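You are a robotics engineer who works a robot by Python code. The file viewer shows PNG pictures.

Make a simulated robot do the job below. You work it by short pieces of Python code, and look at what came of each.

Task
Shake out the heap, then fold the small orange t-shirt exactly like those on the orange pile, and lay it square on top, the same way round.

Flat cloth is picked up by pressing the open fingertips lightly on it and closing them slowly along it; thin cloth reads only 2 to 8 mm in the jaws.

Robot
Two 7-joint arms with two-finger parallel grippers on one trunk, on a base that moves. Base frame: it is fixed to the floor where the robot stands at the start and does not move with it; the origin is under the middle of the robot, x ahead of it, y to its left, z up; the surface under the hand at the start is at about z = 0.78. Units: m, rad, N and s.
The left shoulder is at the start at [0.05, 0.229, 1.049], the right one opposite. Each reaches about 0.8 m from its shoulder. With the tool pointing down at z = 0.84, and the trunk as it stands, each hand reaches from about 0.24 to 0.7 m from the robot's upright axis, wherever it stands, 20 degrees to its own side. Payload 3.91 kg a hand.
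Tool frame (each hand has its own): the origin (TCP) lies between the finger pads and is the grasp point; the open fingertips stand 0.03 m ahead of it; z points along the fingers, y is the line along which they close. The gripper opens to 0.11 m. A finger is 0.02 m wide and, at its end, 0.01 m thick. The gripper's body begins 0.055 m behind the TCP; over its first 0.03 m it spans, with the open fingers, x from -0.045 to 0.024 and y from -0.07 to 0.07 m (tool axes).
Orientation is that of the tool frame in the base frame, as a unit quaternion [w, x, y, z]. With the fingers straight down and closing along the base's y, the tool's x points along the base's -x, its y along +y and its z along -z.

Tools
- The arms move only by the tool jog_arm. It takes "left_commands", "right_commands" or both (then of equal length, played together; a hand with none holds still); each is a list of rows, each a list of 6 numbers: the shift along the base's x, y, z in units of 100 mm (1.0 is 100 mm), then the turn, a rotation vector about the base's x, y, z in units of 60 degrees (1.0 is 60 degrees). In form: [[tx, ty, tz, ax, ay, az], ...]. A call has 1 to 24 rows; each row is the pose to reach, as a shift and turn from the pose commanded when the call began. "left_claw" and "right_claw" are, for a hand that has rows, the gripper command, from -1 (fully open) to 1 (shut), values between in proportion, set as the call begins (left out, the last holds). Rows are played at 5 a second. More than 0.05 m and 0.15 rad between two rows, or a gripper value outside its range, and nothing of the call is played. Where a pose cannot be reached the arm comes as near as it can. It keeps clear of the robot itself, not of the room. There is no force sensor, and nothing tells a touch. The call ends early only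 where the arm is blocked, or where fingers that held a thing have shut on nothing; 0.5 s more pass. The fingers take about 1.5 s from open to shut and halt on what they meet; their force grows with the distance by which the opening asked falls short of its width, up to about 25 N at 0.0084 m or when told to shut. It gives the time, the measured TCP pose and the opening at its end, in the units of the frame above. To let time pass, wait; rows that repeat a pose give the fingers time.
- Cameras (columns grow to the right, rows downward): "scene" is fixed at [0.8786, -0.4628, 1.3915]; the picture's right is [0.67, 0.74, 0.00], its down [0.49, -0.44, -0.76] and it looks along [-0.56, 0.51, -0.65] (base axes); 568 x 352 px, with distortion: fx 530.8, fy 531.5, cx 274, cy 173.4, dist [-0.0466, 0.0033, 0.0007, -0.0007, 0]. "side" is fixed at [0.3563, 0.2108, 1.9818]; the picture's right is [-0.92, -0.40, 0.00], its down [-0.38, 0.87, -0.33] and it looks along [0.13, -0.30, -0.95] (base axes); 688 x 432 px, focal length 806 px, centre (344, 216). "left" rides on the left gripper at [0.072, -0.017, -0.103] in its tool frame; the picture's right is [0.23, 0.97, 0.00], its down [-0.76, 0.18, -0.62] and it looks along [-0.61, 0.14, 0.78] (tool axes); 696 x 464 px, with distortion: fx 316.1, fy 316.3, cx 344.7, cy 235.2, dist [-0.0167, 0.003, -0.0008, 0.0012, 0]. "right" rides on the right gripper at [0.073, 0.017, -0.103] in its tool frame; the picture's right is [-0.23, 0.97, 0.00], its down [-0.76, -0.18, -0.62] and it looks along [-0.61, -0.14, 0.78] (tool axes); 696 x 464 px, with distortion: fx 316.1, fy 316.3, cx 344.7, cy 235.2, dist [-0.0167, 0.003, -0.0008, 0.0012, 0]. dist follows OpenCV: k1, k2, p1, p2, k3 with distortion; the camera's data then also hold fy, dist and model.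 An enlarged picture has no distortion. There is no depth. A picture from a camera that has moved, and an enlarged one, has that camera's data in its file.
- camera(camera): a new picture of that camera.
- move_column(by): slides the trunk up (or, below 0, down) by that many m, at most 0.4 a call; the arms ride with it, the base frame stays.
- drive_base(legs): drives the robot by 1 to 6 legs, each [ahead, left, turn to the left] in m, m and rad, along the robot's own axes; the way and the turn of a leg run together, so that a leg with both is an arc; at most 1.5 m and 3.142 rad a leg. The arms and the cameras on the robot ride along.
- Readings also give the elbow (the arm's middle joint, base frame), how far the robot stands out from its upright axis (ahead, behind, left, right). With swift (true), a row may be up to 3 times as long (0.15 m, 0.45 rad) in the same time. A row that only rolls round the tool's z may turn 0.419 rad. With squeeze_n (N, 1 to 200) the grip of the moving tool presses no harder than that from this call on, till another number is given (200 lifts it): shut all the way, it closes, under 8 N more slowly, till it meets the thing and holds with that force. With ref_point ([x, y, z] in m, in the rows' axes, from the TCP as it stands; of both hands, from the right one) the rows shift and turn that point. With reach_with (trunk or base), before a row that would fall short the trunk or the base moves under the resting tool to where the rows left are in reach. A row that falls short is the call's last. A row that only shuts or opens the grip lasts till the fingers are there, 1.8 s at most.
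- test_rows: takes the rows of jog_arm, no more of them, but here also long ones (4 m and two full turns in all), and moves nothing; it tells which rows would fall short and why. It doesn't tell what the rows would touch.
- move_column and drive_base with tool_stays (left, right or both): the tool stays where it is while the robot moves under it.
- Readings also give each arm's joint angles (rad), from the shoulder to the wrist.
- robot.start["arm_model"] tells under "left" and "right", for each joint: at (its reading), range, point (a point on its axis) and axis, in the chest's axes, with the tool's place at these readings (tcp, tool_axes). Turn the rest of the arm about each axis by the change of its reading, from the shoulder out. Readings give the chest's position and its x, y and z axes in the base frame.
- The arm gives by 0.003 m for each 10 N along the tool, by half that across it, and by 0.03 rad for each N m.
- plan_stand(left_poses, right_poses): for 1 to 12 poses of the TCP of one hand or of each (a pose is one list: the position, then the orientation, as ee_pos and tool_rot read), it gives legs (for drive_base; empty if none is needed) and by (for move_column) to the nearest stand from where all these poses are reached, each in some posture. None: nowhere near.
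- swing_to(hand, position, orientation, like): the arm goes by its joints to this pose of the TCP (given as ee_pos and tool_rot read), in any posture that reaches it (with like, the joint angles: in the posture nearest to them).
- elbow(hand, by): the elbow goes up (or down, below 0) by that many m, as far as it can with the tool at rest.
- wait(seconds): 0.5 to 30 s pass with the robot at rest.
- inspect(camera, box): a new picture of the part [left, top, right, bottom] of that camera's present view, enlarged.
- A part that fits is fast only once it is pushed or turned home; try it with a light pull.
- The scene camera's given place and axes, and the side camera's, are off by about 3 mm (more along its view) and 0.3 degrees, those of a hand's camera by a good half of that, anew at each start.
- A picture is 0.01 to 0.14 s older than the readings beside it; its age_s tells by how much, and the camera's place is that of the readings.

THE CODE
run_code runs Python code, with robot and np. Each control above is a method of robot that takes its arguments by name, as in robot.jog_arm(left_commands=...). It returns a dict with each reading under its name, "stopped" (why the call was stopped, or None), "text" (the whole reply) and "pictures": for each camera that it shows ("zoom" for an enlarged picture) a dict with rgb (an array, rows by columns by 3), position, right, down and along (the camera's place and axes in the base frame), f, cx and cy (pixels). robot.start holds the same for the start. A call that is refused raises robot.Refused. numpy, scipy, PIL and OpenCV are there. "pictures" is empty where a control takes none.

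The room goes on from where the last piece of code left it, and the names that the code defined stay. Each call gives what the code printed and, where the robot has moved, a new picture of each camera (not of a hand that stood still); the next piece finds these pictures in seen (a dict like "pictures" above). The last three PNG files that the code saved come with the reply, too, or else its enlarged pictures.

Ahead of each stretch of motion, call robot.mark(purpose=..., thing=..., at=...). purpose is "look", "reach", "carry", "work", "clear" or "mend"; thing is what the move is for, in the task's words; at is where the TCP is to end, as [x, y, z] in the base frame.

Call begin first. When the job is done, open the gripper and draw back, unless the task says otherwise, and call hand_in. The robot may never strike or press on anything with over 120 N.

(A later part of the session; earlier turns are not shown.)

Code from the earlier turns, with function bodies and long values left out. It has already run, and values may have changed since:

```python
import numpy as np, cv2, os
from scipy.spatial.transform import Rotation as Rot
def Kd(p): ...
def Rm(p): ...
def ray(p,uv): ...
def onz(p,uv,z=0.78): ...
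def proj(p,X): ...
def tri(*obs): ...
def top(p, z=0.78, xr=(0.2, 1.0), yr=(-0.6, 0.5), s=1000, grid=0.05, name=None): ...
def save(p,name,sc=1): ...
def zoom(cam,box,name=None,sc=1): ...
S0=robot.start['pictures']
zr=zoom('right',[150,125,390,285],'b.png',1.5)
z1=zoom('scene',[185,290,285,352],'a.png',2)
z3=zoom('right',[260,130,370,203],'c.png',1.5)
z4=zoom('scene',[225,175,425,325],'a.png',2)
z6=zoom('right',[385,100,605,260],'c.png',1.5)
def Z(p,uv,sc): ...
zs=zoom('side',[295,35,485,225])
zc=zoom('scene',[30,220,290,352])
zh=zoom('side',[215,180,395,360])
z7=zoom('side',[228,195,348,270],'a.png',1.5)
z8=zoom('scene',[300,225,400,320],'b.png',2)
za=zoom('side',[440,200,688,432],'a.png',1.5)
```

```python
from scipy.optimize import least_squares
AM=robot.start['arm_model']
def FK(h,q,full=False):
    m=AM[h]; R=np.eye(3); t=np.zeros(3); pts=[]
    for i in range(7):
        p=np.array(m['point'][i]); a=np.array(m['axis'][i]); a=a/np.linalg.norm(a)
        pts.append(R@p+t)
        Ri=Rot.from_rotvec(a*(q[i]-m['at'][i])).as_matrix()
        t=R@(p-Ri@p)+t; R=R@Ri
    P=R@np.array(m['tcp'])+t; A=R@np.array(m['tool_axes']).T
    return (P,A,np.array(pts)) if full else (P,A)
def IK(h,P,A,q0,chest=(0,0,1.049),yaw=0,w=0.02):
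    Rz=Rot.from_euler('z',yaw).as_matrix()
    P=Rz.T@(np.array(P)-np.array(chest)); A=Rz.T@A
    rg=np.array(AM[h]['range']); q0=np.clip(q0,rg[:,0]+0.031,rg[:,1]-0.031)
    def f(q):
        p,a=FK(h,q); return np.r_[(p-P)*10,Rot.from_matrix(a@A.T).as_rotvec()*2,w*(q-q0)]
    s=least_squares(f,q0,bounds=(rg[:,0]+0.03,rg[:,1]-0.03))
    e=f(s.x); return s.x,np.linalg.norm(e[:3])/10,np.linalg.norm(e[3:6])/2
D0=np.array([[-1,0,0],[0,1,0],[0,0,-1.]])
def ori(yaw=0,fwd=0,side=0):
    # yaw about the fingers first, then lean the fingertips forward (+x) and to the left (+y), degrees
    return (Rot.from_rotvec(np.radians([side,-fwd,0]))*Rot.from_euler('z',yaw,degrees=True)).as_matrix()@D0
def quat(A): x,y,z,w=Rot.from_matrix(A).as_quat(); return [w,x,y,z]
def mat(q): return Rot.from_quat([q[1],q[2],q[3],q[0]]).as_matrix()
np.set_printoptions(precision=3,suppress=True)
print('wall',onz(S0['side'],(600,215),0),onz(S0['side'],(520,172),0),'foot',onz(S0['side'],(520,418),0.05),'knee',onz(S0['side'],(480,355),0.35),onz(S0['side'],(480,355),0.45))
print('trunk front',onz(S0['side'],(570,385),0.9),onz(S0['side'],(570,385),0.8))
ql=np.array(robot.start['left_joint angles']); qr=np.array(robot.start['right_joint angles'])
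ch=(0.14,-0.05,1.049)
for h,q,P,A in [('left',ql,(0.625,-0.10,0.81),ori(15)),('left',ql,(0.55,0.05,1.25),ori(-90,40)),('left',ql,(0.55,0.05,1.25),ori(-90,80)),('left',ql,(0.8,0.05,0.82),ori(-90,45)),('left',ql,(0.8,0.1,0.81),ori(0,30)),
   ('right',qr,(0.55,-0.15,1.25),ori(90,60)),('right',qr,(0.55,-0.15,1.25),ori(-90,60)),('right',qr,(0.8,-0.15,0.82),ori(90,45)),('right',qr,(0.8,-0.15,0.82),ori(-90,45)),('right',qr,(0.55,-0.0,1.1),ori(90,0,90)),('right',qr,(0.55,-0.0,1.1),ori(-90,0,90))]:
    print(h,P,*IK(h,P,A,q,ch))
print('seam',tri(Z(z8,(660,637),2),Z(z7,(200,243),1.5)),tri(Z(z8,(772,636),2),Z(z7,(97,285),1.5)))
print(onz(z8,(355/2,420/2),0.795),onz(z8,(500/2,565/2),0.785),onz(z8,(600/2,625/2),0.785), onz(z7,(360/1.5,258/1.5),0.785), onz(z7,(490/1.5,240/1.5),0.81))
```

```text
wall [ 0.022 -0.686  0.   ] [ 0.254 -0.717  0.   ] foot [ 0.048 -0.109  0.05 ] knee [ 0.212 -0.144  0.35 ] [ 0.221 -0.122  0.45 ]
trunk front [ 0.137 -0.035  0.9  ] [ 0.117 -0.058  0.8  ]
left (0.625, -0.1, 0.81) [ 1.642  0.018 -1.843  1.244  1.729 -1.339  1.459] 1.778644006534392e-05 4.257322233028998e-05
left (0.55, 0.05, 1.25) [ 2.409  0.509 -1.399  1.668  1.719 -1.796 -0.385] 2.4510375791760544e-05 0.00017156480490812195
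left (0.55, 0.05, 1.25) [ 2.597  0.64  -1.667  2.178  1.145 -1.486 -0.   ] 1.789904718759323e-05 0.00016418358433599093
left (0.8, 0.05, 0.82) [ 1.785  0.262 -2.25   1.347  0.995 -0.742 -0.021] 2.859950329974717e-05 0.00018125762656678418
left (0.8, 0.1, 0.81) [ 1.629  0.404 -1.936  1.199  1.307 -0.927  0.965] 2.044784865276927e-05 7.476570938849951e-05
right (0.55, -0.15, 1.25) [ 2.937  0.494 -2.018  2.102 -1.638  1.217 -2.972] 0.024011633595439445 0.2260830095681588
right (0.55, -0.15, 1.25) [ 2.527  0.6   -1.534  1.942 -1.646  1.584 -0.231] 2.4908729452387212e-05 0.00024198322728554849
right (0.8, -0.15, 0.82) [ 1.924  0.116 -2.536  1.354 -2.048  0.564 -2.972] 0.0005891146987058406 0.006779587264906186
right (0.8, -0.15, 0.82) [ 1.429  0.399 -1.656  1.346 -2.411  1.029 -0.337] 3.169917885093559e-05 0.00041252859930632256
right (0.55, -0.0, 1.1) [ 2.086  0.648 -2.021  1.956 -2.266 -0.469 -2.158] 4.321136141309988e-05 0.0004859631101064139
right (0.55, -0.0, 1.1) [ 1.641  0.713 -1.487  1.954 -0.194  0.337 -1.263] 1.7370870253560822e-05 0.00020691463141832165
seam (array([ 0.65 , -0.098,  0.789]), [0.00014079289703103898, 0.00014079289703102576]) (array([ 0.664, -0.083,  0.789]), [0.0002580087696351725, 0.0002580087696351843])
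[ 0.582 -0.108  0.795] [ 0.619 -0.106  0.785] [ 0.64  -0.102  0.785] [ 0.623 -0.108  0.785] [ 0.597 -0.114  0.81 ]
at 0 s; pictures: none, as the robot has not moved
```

```python
from scipy.spatial.transform import Slerp
print('wall',onz(za,(735/1.5,0),0),onz(za,(910/1.5,72/1.5),0))
ST={}; CMD={}
def upd(r,sync=()):
    ST.update({k:v for k,v in r.items() if k!='pictures'})
    for h in sync: CMD[h]=(np.array(r[h+'_ee_pos'],float),mat(r[h+'_tool_rot']))
def show(r=None):
    r=r or ST
    print('t',r['time'],'stopped',r['stopped'],'base',r['robot x, y, heading'],'chest',r['chest position'],'out',r['stands out'])
    for h in('left','right'):
        A=mat(r[h+'_tool_rot'])
        print(' ',h,np.array(r[h+'_ee_pos']),'z',A[:,2],'y',A[:,1],'open',r[h+'_opening'],'q',np.array(r[h+'_joint angles']),'elb',np.array(r[h+'_elbow']))
def claw(w): return float(np.clip(1-2*w/0.11,-1,1))
def seg(a,b,n):
    s=Slerp([0,1],Rot.from_matrix([a[1],b[1]]))
    return [(np.array(a[0])+(np.array(b[0])-np.array(a[0]))*k/n,s(k/n).as_matrix()) for k in range(1,n+1)]
def need(a,b,v=0.04,w=0.13):
    return max(1,int(np.ceil(max(np.linalg.norm(np.array(b[0])-a[0])/v,Rot.from_matrix(b[1]@a[1].T).magnitude()/w))))
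def build(L=None,R=None,v=0.04,w=0.13,ns=None):
    W={h:x for h,x in(('left',L),('right',R)) if x}
    m=len(next(iter(W.values()))); out={h:[] for h in W}; cur={h:CMD[h] for h in W}
    for i in range(m):
        tg={h:(np.array(W[h][i][0],float),W[h][i][1] if W[h][i][1] is not None else cur[h][1]) for h in W}
        vi=v[i] if isinstance(v,(list,tuple)) else v
        n=max(need(cur[h],tg[h],vi,w) for h in W)
        if ns and ns[i]: n=ns[i]
        for h in W: out[h]+=seg(cur[h],tg[h],n); cur[h]=tg[h]
    return out
def rows(h,ps):
    p0,A0=CMD[h]
    return [[float(x) for x in np.r_[(p-p0)*10,Rot.from_matrix(A@A0.T).as_rotvec()/np.radians(60)]] for p,A in ps]
def test(T):
    n=len(next(iter(T.values()))); idx=sorted(set(np.linspace(0,n-1,min(n,24)).round().astype(int)))
    r=robot.test_rows(**{h+'_commands':rows(h,[T[h][i] for i in idx]) for h in T}); print(n,'rows:',r['text'][:900])
def play(T,lc=None,rc=None,**kw):
    n=len(next(iter(T.values()))); k=int(np.ceil(n/24)); cuts=np.linspace(0,n,k+1).round().astype(int)
    for a,b in zip(cuts[:-1],cuts[1:]):
        args={h+'_commands':rows(h,T[h][a:b]) for h in T}
        if lc is not None and a==0: args['left_claw']=lc
        if rc is not None and a==0: args['right_claw']=rc
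        r=robot.jog_arm(**args,**kw); upd(r)
        for h in T: CMD[h]=T[h][b-1]
        err={h:np.linalg.norm(np.array(r[h+'_ee_pos'])-CMD[h][0]) for h in T}
        if r['stopped'] or max(err.values())>0.015:
            print('!!',r['text'][:700]); upd(r,list(T)); break
    show(r); return r
upd(robot.start,('left','right'))
robot.mark(purpose='reach',thing='small orange t-shirt in the heap',at=[0.622,-0.098,0.81])
r=robot.drive_base(legs=[[0.125,-0.07,0]]); upd(r,('left','right')); print(r['text'][:200]); show()
T=build(L=[((0.622,-0.098,0.90),ori(8))]); test(T)
```

```text
wall [ 0.079 -0.707  0.   ] [-0.092 -0.704  0.   ]
time: 1.6
left_ee_pos: [0.5318, 0.0141, 1.0293]
left_tool_rot: [-0.002, -0.001, 1.0, 0.001]
left_opening: 0.1099
left_joint angles: [2.042, 0.504, -1.606, 1.747, 2.014, -1.689, 1.262]
left_elbow: [0.4
t 1.6 stopped None base [0.1234, -0.0702, 0.006] chest [0.1242, -0.0707, 1.049] out [0.45, 0.3, 0.42, 0.53]
  left [0.532 0.014 1.029] z [-0.004  0.002 -1.   ] y [-0.002  1.     0.002] open 0.1099 q [ 2.042  0.504 -1.606  1.747  2.014 -1.689  1.262] elb [0.424 0.291 1.176]
  right [ 0.485 -0.272  1.022] z [-0.006  0.004 -1.   ] y [-0.008  1.     0.004] open 0.1099 q [ 2.187  0.916 -1.73   2.046 -1.082  1.696 -2.016] elb [ 0.343 -0.533  1.164]
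5 rows: every row is in reach
at 2 s; pictures: scene, right, left, side
```

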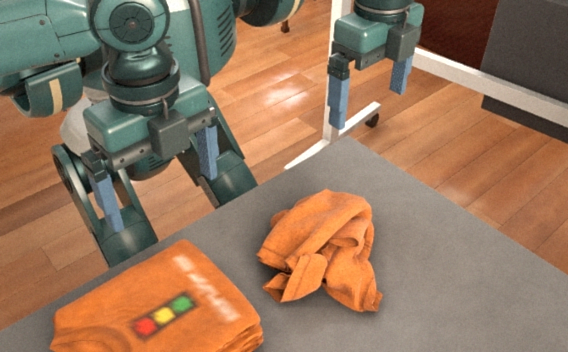

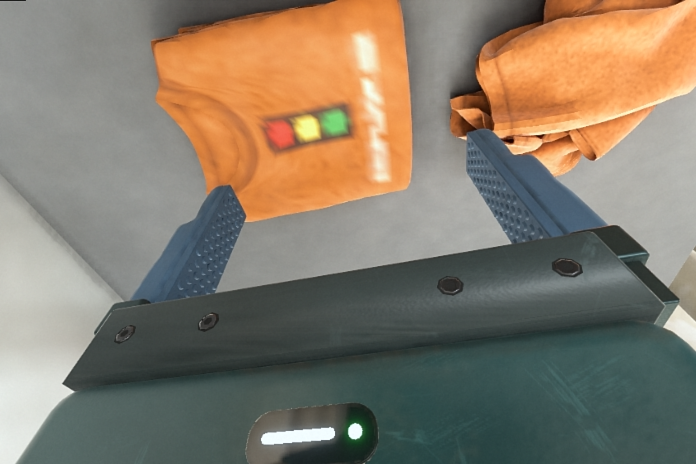

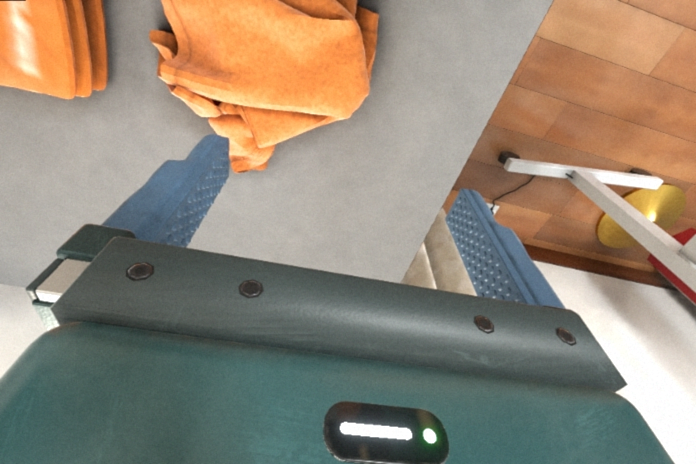

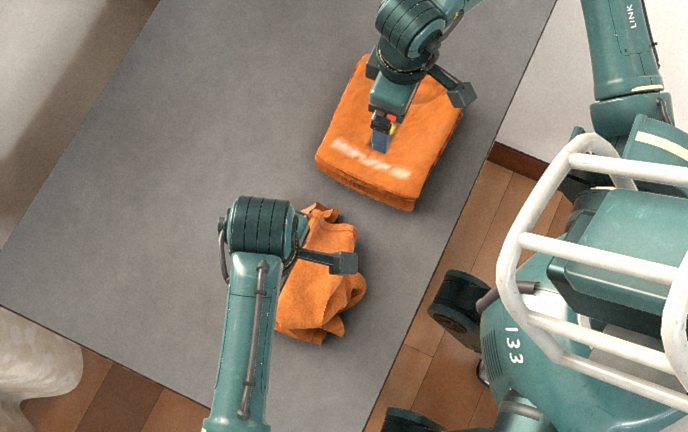

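```python
S1=dict(seen)
pile_r=zoom('right',[130,0,440,230])
r=play(T,lc=claw(0.048))
zz=zoom('left',[200,60,500,260],'a.png',1.5)
zz2=zoom('scene',[280,215,420,330],'b.png',1.5)
save(pile_r,'c.png',1.5)
```

```text
t 3.0 stopped None base [0.1263, -0.0672, 0.001] chest [0.1245, -0.0708, 1.0491] out [0.54, 0.3, 0.3, 0.52]
  left [ 0.622 -0.099  0.9  ] z [ 0.004  0.002 -1.   ] y [-0.138  0.99   0.002] open 0.0485 q [ 1.782  0.082 -1.752  1.251  1.819 -1.485  1.276] elb [0.479 0.165 1.11 ]
  right [ 0.485 -0.272  1.022] z [-0.006  0.004 -1.   ] y [-0.008  1.     0.004] open 0.1099 q [ 2.187  0.916 -1.73   2.046 -1.082  1.696 -2.016] elb [ 0.344 -0.533  1.165]
at 3 s; pictures: scene, left, side, a.png, b.png, c.png
```

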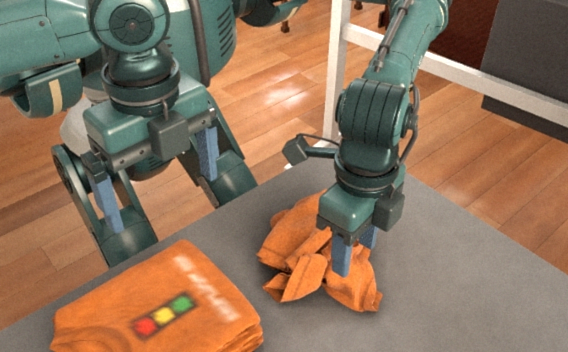

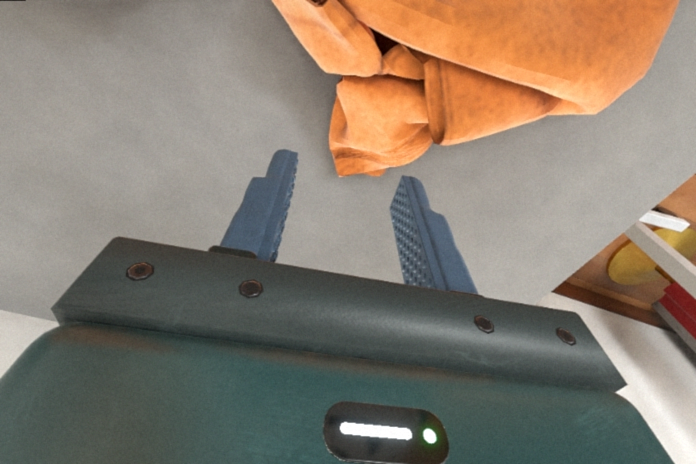

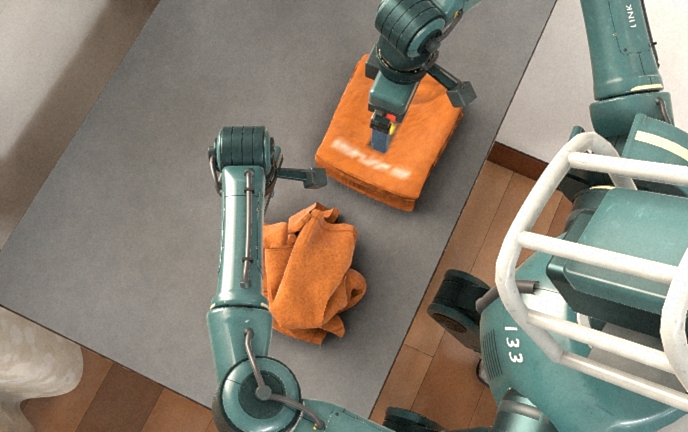

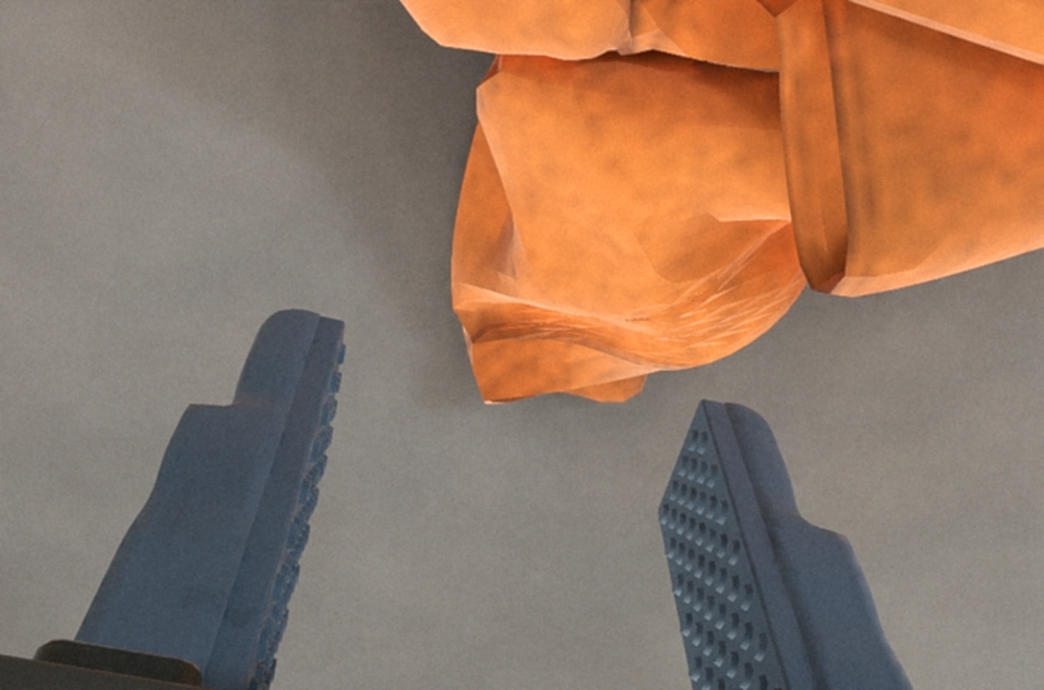

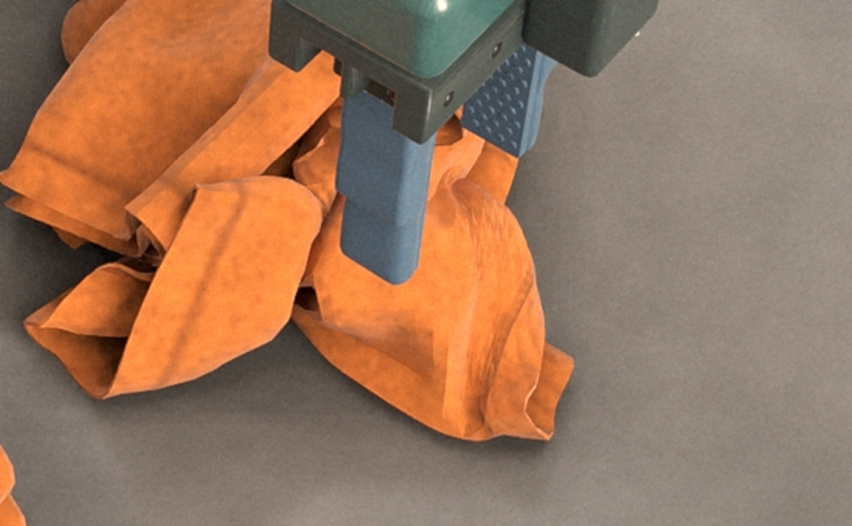

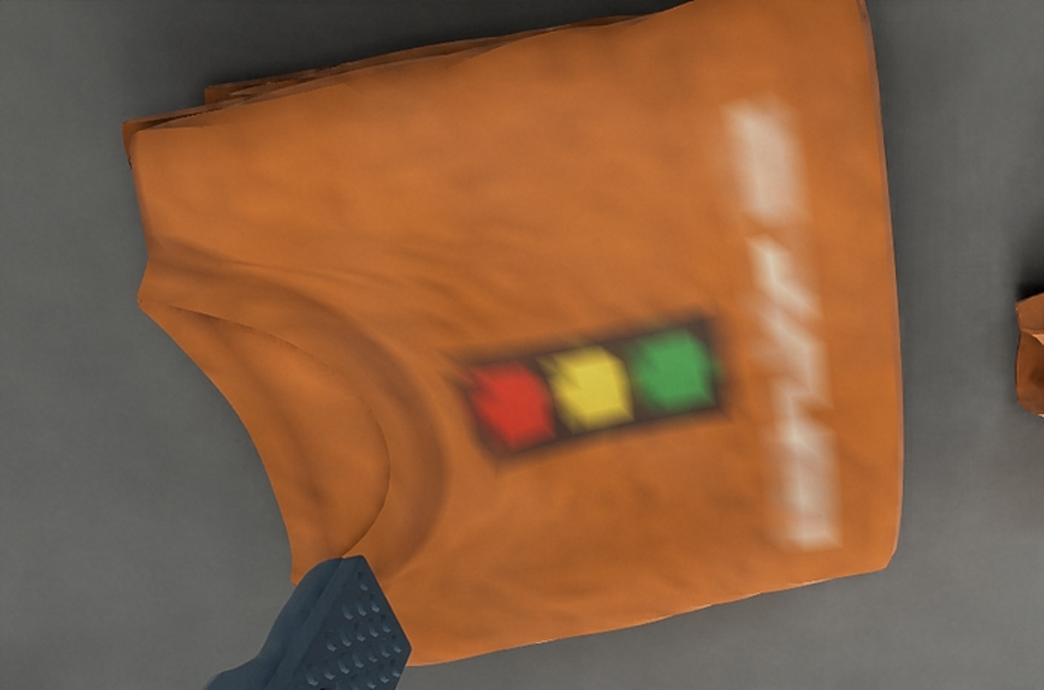

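```python
print('tip',tri(Z(zz,(487,402),1.5),Z(z8,(772,636),2)), onz(zz,(487/1.5,402/1.5),0.789))
print('tip2',tri(Z(zz,(640,397),1.5),Z(z8,(806,510),2)))
for uv in [(452,290),(460,190),(480,120)]: print(onz(zz,(uv[0]/1.5,uv[1]/1.5),0.785))
print('piece2',tri(Z(zz,(440,45),1.5),Z(z8,(330,478),2)))
im=zz['rgb'].copy()
A=ori(8)
for s in(-1,1):
    c=np.array([0.620,-0.098,0.78])
    pts=[c+A[:,1]*s*a+A[:,0]*b for a,b in((0.024,-0.01),(0.024,0.01),(0.034,0.01),(0.034,-0.01))]
    cv2.polylines(im,[proj(zz,pts).round().astype(np.int32)],True,(0,255,0),1)
    cv2.polylines(im,[proj(zz,np.array(pts)+[0,0,0.03]).round().astype(np.int32)],True,(0,0,255),1)
save(im,'a.png',1.5)
```

```text
tip (array([ 0.663, -0.086,  0.789]), [0.002919388291489481, 0.0029193882914894096]) [ 0.661 -0.088  0.789]
tip2 (array([ 0.649, -0.056,  0.787]), [0.0007584831989443732, 0.0007584831989445266])
[ 0.641 -0.103  0.785]
[ 0.621 -0.109  0.785]
[ 0.607 -0.11   0.785]
piece2 (array([ 0.593, -0.123,  0.802]), [0.0020109744869328374, 0.002010974486932919])
at 3 s; pictures: a.png
```

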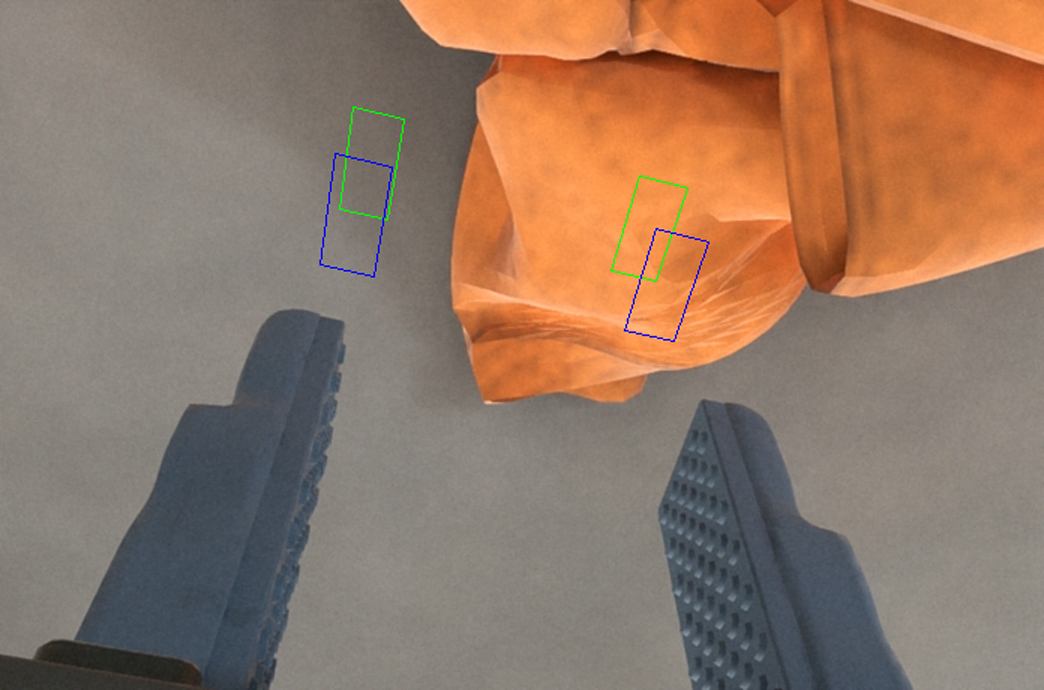

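```python
robot.mark(purpose='reach',thing='shoulder of the small orange t-shirt',at=[0.617,-0.100,0.811])
T=build(L=[((0.617,-0.100,0.835),ori(8)),((0.617,-0.100,0.811),None)],v=[0.035,0.013])
r=play(T)
T=build(L=[CMD['left']]); r=play(T,lc=1)
zz=zoom('left',[200,60,500,260],'a.png',1.5)
zz2=zoom('scene',[280,215,420,330],'b.png',1.5)
```

```text
t 4.1 stopped None base [0.1262, -0.0671, 0.001] chest [0.1238, -0.0708, 1.049] out [0.54, 0.3, 0.3, 0.53]
  left [ 0.617 -0.1    0.815] z [ 0.006  0.002 -1.   ] y [-0.138  0.99   0.002] open 0.0485 q [ 1.653  0.072 -1.841  1.272  1.724 -1.344  1.311] elb [0.484 0.162 1.069]
  right [ 0.484 -0.272  1.022] z [-0.004  0.004 -1.   ] y [-0.008  1.     0.004] open 0.1099 q [ 2.187  0.916 -1.73   2.046 -1.082  1.696 -2.016] elb [ 0.344 -0.533  1.164]
t 5.1 stopped None base [0.1263, -0.0672, 0.001] chest [0.1241, -0.0707, 1.0487] out [0.54, 0.3, 0.3, 0.52]
  left [ 0.618 -0.099  0.814] z [ 0.004  0.004 -1.   ] y [-0.142  0.99   0.004] open 0.0046 q [ 1.651  0.072 -1.841  1.269  1.724 -1.346  1.307] elb [0.484 0.162 1.068]
  right [ 0.485 -0.272  1.022] z [-0.006  0.004 -1.   ] y [-0.008  1.     0.004] open 0.1099 q [ 2.187  0.916 -1.73   2.046 -1.082  1.698 -2.016] elb [ 0.344 -0.533  1.164]
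at 5 s; pictures: scene, left, side, a.png, b.png
```

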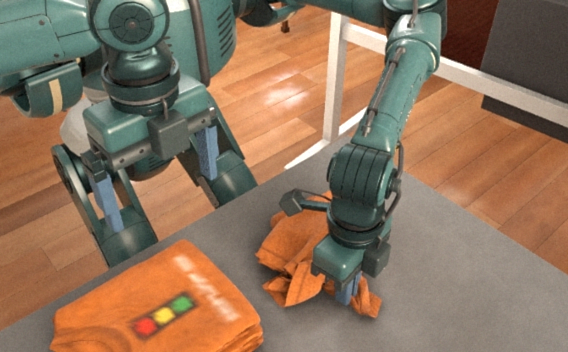

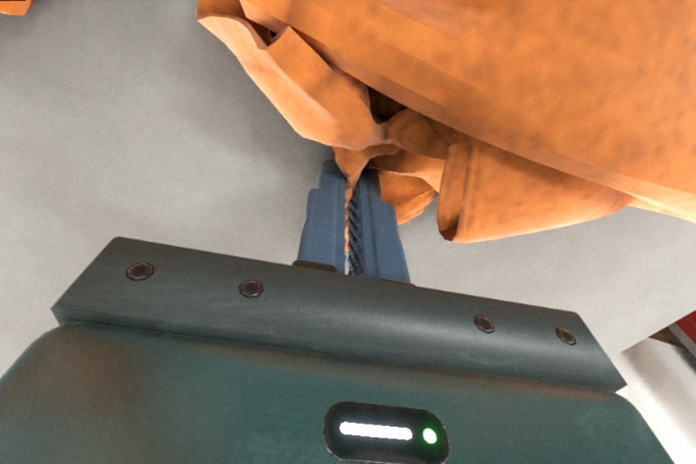

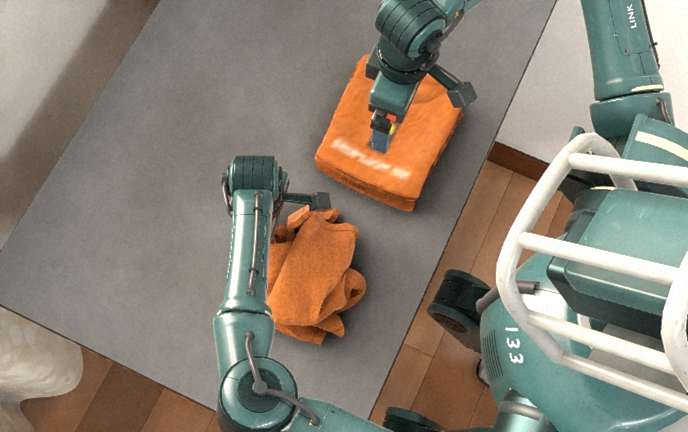

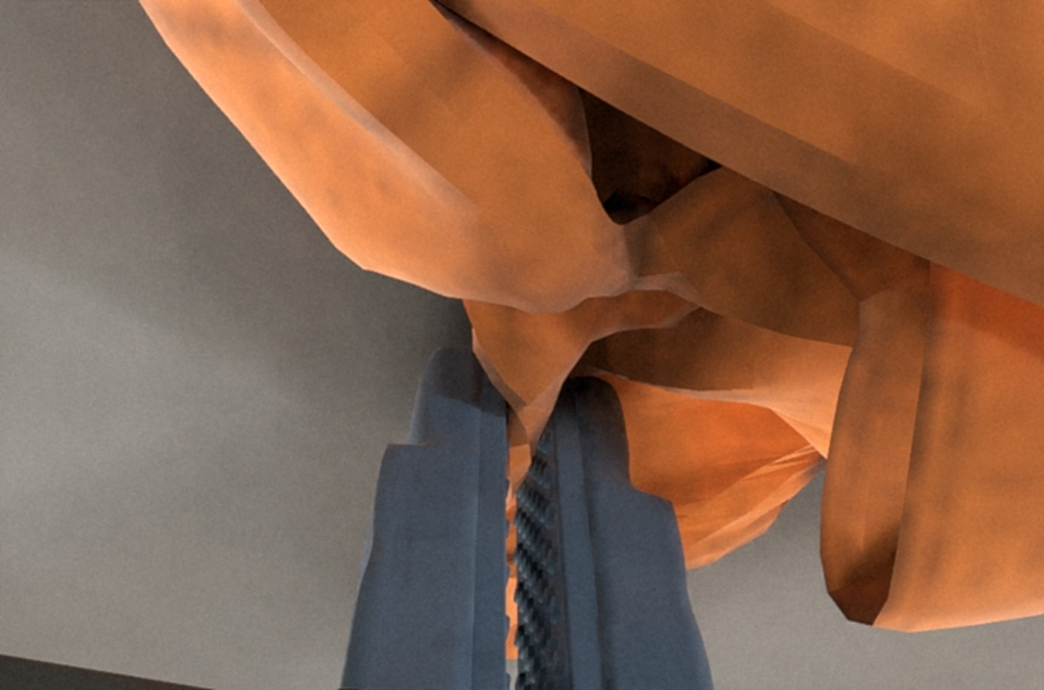

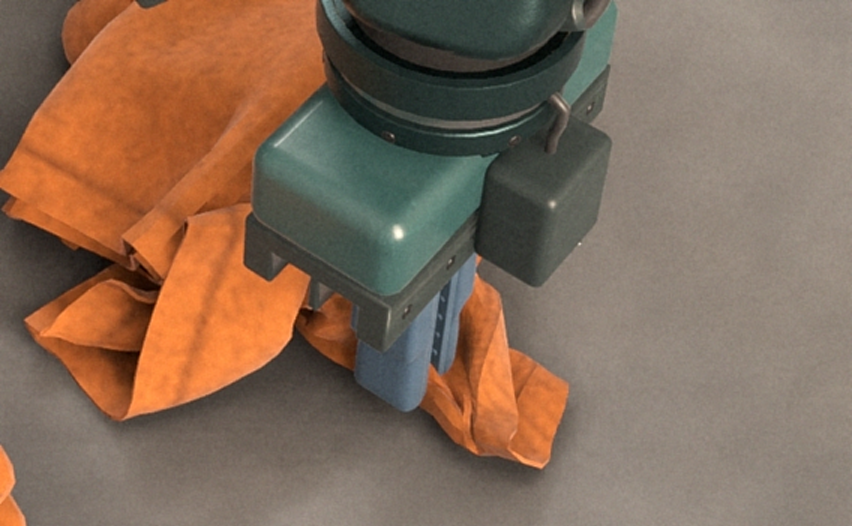

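```python
robot.mark(purpose='work',thing='shake out the heap',at=[0.58,0.03,1.30])
T=build(L=[((0.615,-0.08,0.92),ori(0,0)),((0.60,-0.02,1.12),ori(-45,20)),((0.58,0.03,1.30),ori(-90,45))],v=0.035,w=0.12); test(T)
q=np.array(ST['left_joint angles'])
for p,A in T['left'][::3]+T['left'][-1:]:
    q,e1,e2=IK('left',p,A,q,ST['chest position']); print(p,q,round(e1,4),round(e2,3))
```

```text
20 rows: every row is in reach
[ 0.617 -0.095  0.838] [ 1.69   0.098 -1.814  1.298  1.751 -1.382  1.274] 0.0 0.0
[ 0.615 -0.08   0.92 ] [ 1.817  0.153 -1.728  1.329  1.835 -1.517  1.15 ] 0.0 0.0
[ 0.609 -0.058  0.995] [ 1.957  0.227 -1.666  1.436  1.811 -1.599  0.903] 0.0 0.0
[ 0.604 -0.035  1.07 ] [ 2.08   0.301 -1.591  1.492  1.791 -1.665  0.606] 0.0 0.0
[ 0.597 -0.014  1.143] [ 2.193  0.354 -1.525  1.497  1.762 -1.724  0.278] 0.0 0.0
[0.59  0.005 1.21 ] [ 2.309  0.379 -1.487  1.48   1.698 -1.769 -0.061] 0.0 0.0
[0.583 0.024 1.278] [ 2.406  0.413 -1.445  1.441  1.634 -1.764 -0.435] 0.0 0.0
[0.58 0.03 1.3 ] [ 2.434  0.425 -1.429  1.42   1.615 -1.753 -0.567] 0.0 0.0
at 5 s; pictures: scene, side
```

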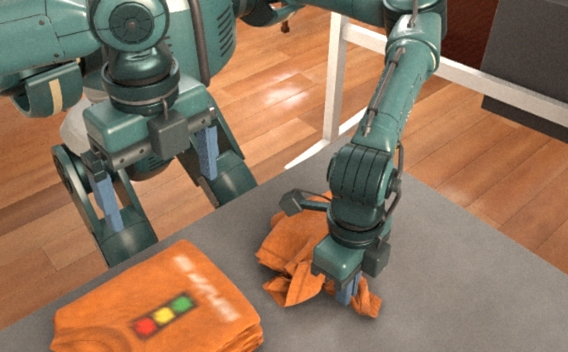

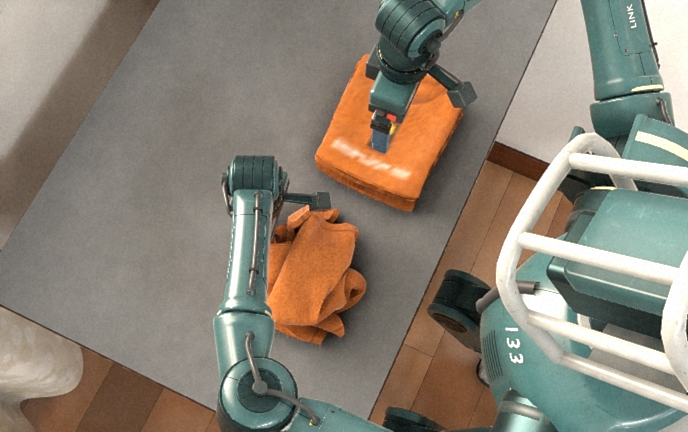

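```python
r=play(T)
```

```text
t 9.6 stopped None base [0.1263, -0.0672, 0.001] chest [0.1246, -0.0708, 1.0485] out [0.48, 0.3, 0.4, 0.52]
  left [0.58 0.03 1.3 ] z [ 0.704 -0.002 -0.71 ] y [ 0.71  -0.004  0.704] open 0.0041 q [ 2.423  0.421 -1.41   1.415  1.606 -1.766 -0.572] elb [0.363 0.267 1.27 ]
  right [ 0.485 -0.272  1.022] z [-0.006  0.004 -1.   ] y [-0.008  1.     0.004] open 0.1099 q [ 2.187  0.916 -1.73   2.044 -1.08   1.698 -2.016] elb [ 0.344 -0.533  1.164]
at 10 s; pictures: scene, left, side
```

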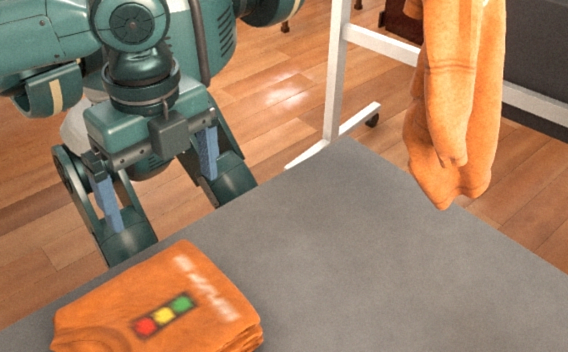

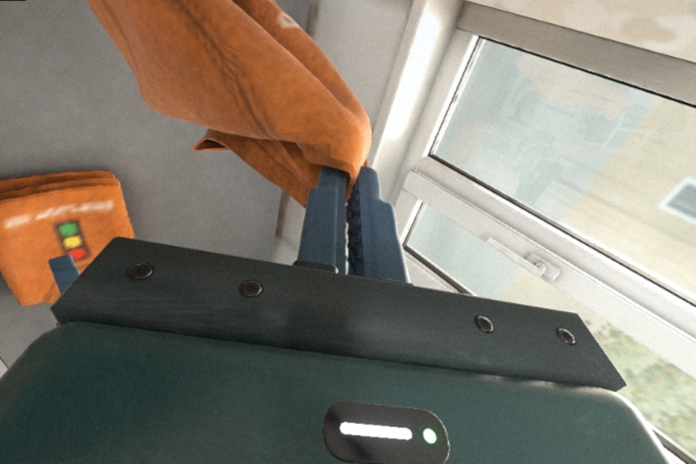

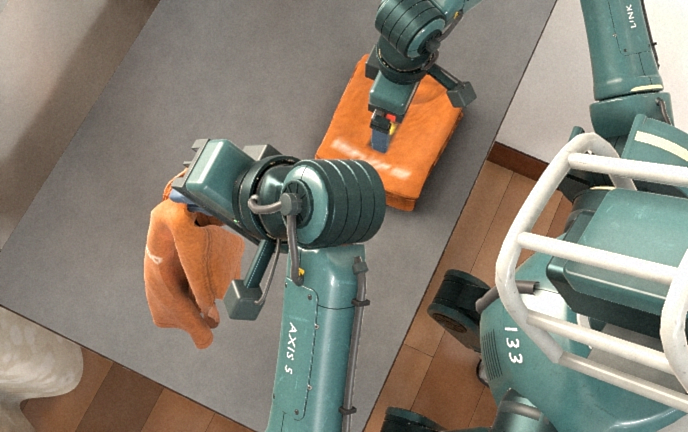

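```python
a=zoom('scene',[340,0,568,225],'a.png',2)
b=zoom('side',[110,160,290,360],'b.png',1.5)
c=zoom('left',[70,0,410,225],'c.png',1.5)
```

```text
at 11 s; pictures: a.png, b.png, c.png
```

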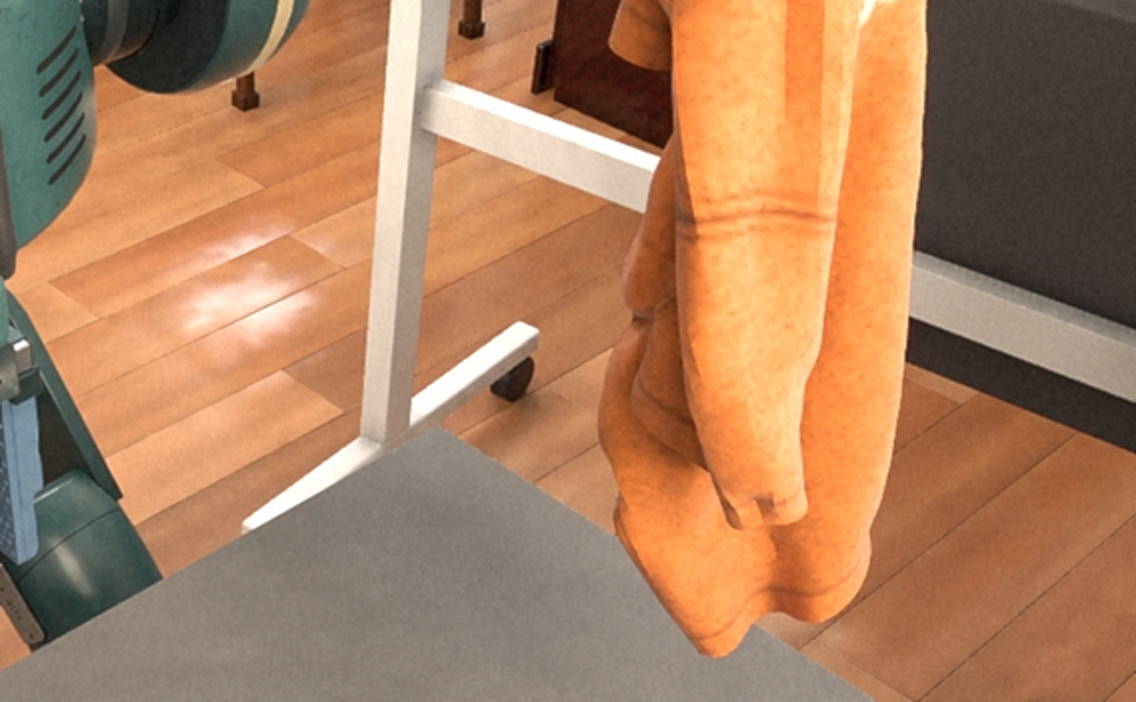

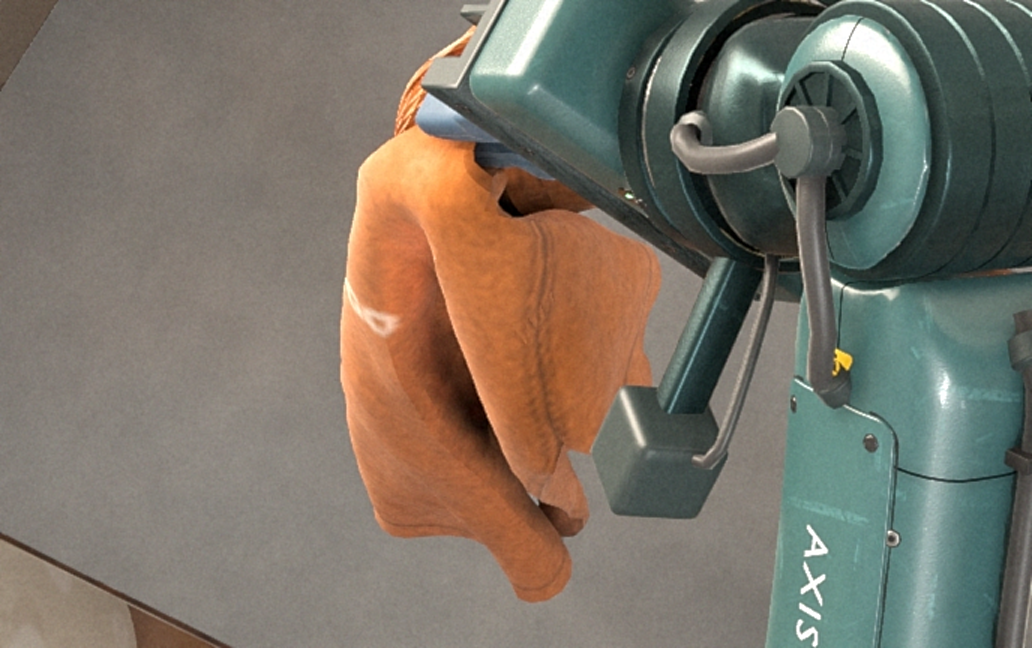

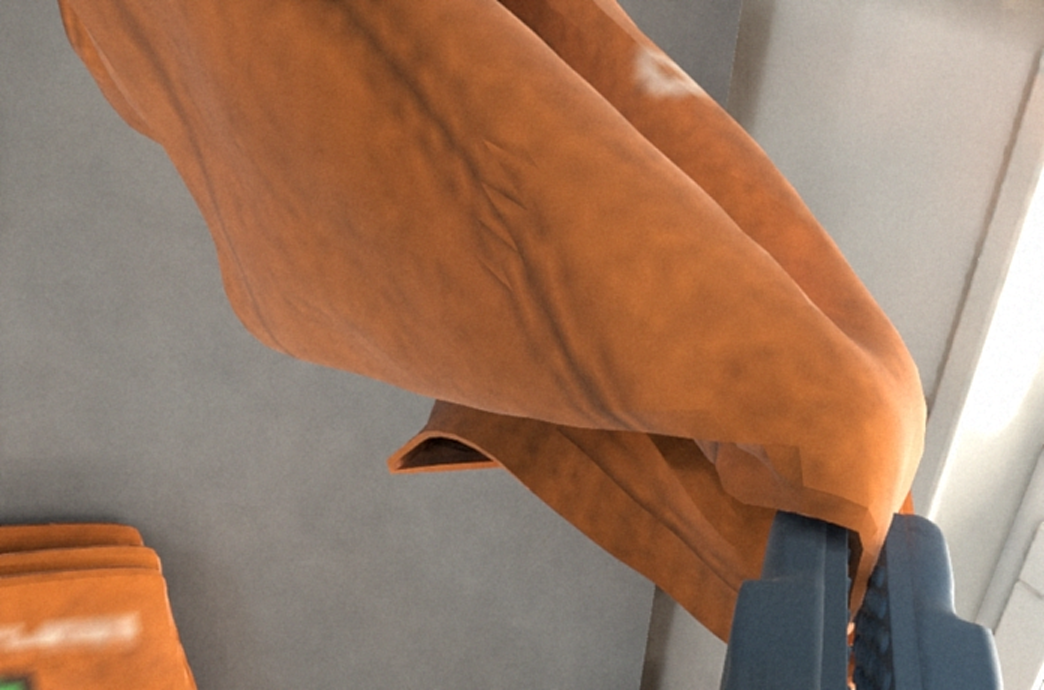

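```python
for ua in [(735,525),(612,45),(715,655),(800,515)]:
    print(ua,tri(Z(c,(392,467),1.5),Z(a,ua,2)))
print('A tip',tri(Z(c,(255,335),1.5),Z(b,(655,262),1.5)))
for ua in [(612,45),(660,68)]:
    print(ua,tri(Z(b,(655,262),1.5),Z(a,ua,2)),tri(Z(b,(590,452),1.5),Z(a,ua,2)))
for ua in [(678,225),(835,215)]:
    for uc in [(740,590),(560,430),(650,505)]: print(ua,uc,tri(Z(c,uc,1.5),Z(a,ua,2)))
print(proj(a,[[0.6,0.03,1.28],[0.6,0.03,1.1],[0.6,0.03,0.9],[0.6,0.03,0.78]])*2)
```

```text
(735, 525) (array([ 0.662, -0.066,  1.034]), [0.02760339856756133, 0.027603398567561534])
(612, 45) (array([ 0.581, -0.011,  1.159]), [0.0022236720475913583, 0.0022236720475913257])
(715, 655) (array([ 0.678, -0.086,  0.998]), [0.027180054875471864, 0.027180054875471888])
(800, 515) (array([ 0.669, -0.059,  1.041]), [0.03759163391094486, 0.03759163391094497])
A tip (array([0.562, 0.017, 1.148]), [0.0006621101072406755, 0.0006621101072406204])
(612, 45) (array([0.561, 0.016, 1.145]), [0.000462819026241477, 0.0004628190262414318]) (array([0.544, 0.071, 1.123]), [0.016437811610449774, 0.01643781161044971])
(660, 68) (array([0.57 , 0.019, 1.139]), [0.008268998362822562, 0.0082689983628226]) (array([0.554, 0.075, 1.116]), [0.007016598710325389, 0.0070165987103253035])
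(678, 225) (740, 590) (array([ 0.678, -0.079,  1.162]), [0.0192740702164363, 0.01927407021643635])
(678, 225) (560, 430) (array([ 0.639, -0.029,  1.124]), [0.010184655908899706, 0.010184655908899868])
(678, 225) (650, 505) (array([ 0.657, -0.052,  1.141]), [0.01488486709523784, 0.014884867095237904])
(835, 215) (740, 590) (array([ 0.696, -0.069,  1.165]), [0.0015528488218699555, 0.0015528488218696207])
(835, 215) (560, 430) (array([ 0.659, -0.017,  1.129]), [0.013815140165360446, 0.013815140165360314])
(835, 215) (650, 505) (array([ 0.676, -0.04 ,  1.145]), [0.007691479705526317, 0.0076914797055263745])
[[ 822.743 -365.776]
 [ 701.884  184.255]
 [ 613.536  586.33 ]
 [ 574.309  764.853]]
at 11 s; pictures: none, as the robot has not moved
```

```python
robot.mark(purpose='reach',thing='other shoulder of the small orange t-shirt',at=[0.59,-0.17,1.18])
T=build(R=[((0.59,-0.17,1.18),ori(-90,0,85))],v=0.035,w=0.14); test(T)
q=np.array(ST['right_joint angles'])
for p,A in T['right'][::2]+T['right'][-1:]:
    q,e1,e2=IK('right',p,A,q,ST['chest position']); print(p,q,round(e1,4),round(e2,3),FK('right',q,True)[2][3]+ST['chest position'])
```

```text
15 rows: every row is in reach
[ 0.492 -0.265  1.032] [ 2.173  0.898 -1.722  1.954 -0.993  1.695 -1.985] 0.0 0.0 [ 0.348 -0.53   1.164]
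[ 0.506 -0.251  1.053] [ 2.141  0.871 -1.709  1.791 -0.827  1.684 -1.905] 0.0 0.0 [ 0.357 -0.524  1.162]
[ 0.52  -0.238  1.074] [ 2.106  0.854 -1.699  1.659 -0.669  1.653 -1.805] 0.0 0.0 [ 0.364 -0.52   1.158]
[ 0.534 -0.224  1.095] [ 2.07   0.849 -1.688  1.567 -0.52   1.59  -1.689] 0.0 0.0 [ 0.368 -0.519  1.152]
[ 0.548 -0.211  1.117] [ 2.037  0.859 -1.677  1.521 -0.382  1.486 -1.564] 0.0 0.0 [ 0.37  -0.521  1.144]
[ 0.562 -0.197  1.138] [ 2.007  0.881 -1.668  1.522 -0.258  1.336 -1.438] 0.0 0.0 [ 0.368 -0.526  1.137]
[ 0.576 -0.184  1.159] [ 1.985  0.91  -1.659  1.566 -0.147  1.138 -1.317] 0.0 0.0 [ 0.364 -0.532  1.13 ]
[ 0.59 -0.17  1.18] [ 1.971  0.937 -1.651  1.642 -0.045  0.897 -1.207] 0.0 0.0 [ 0.359 -0.538  1.125]
[ 0.59 -0.17  1.18] [ 1.971  0.937 -1.651  1.642 -0.045  0.897 -1.207] 0.0 0.0 [ 0.359 -0.538  1.125]
at 11 s; pictures: scene, side
```

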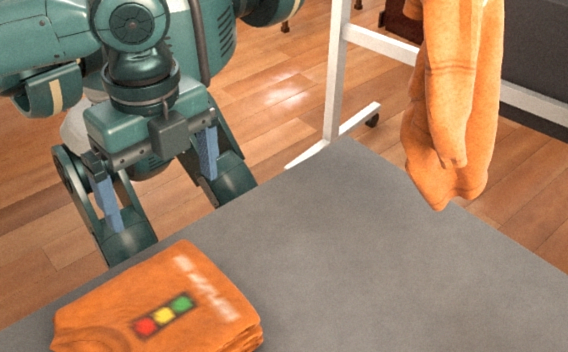

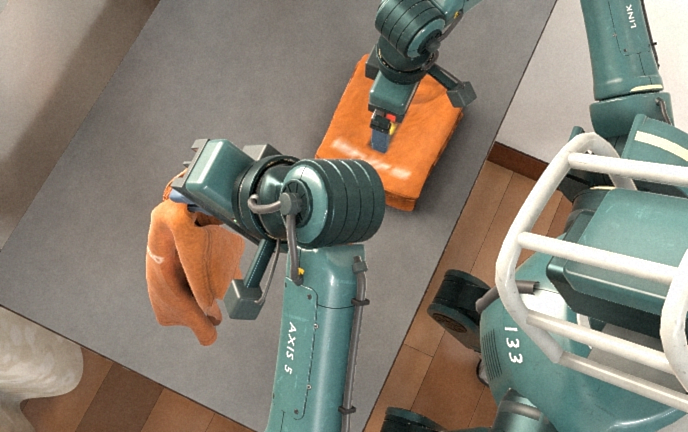

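```python
r=play(T,rc=claw(0.07))
```

```text
t 14.7 stopped None base [0.1263, -0.0672, 0.001] chest [0.1246, -0.0707, 1.0481] out [0.52, 0.3, 0.4, 0.53]
  left [0.58 0.03 1.3 ] z [ 0.704 -0.001 -0.711] y [ 0.711 -0.003  0.704] open 0.0041 q [ 2.423  0.421 -1.41   1.414  1.607 -1.766 -0.571] elb [0.363 0.267 1.269]
  right [ 0.59 -0.17  1.18] z [-0.     0.996 -0.09 ] y [ 1.    -0.    -0.004] open 0.0701 q [ 1.97   0.939 -1.648  1.642 -0.051  0.897 -1.197] elb [ 0.359 -0.538  1.124]
at 15 s; pictures: scene, right, side
```

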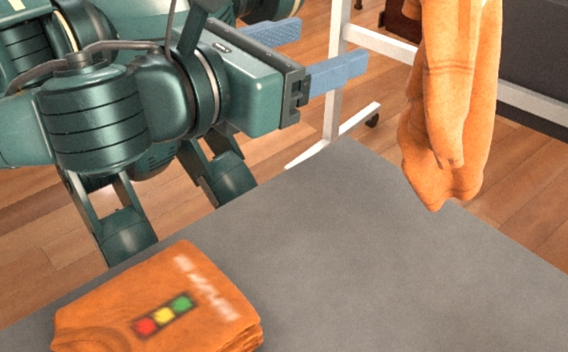

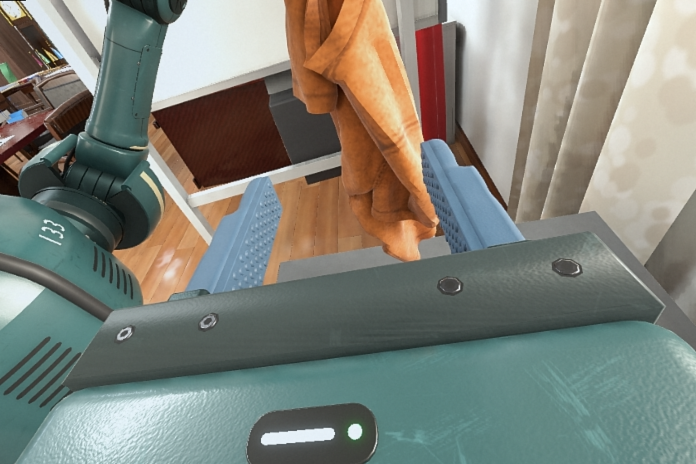

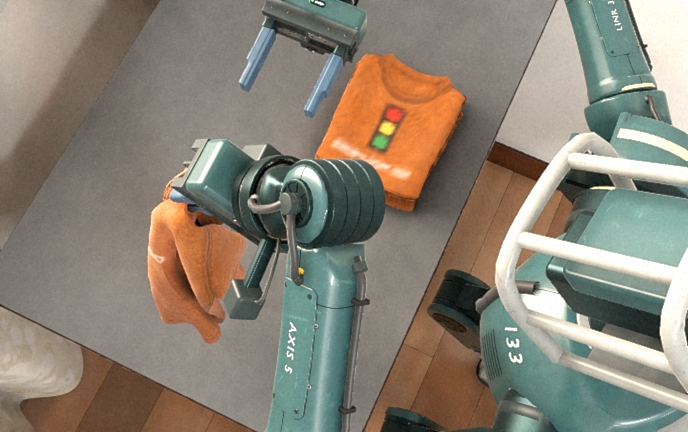

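```python
d=zoom('right',[230,0,470,160],'a.png',1.5)
e=zoom('right',[220,0,520,270],'b.png',1.5)
a=zoom('scene',[340,0,568,225])
c=zoom('left',[70,0,410,225])
pile_s=zoom('side',[295,35,485,225])
top(pile_s,z=0.833,xr=(0.38,0.64),yr=(-0.48,-0.18),s=3000,grid=0.02,name='c.png');
```

```text
at 15 s; pictures: a.png, b.png, c.png
```

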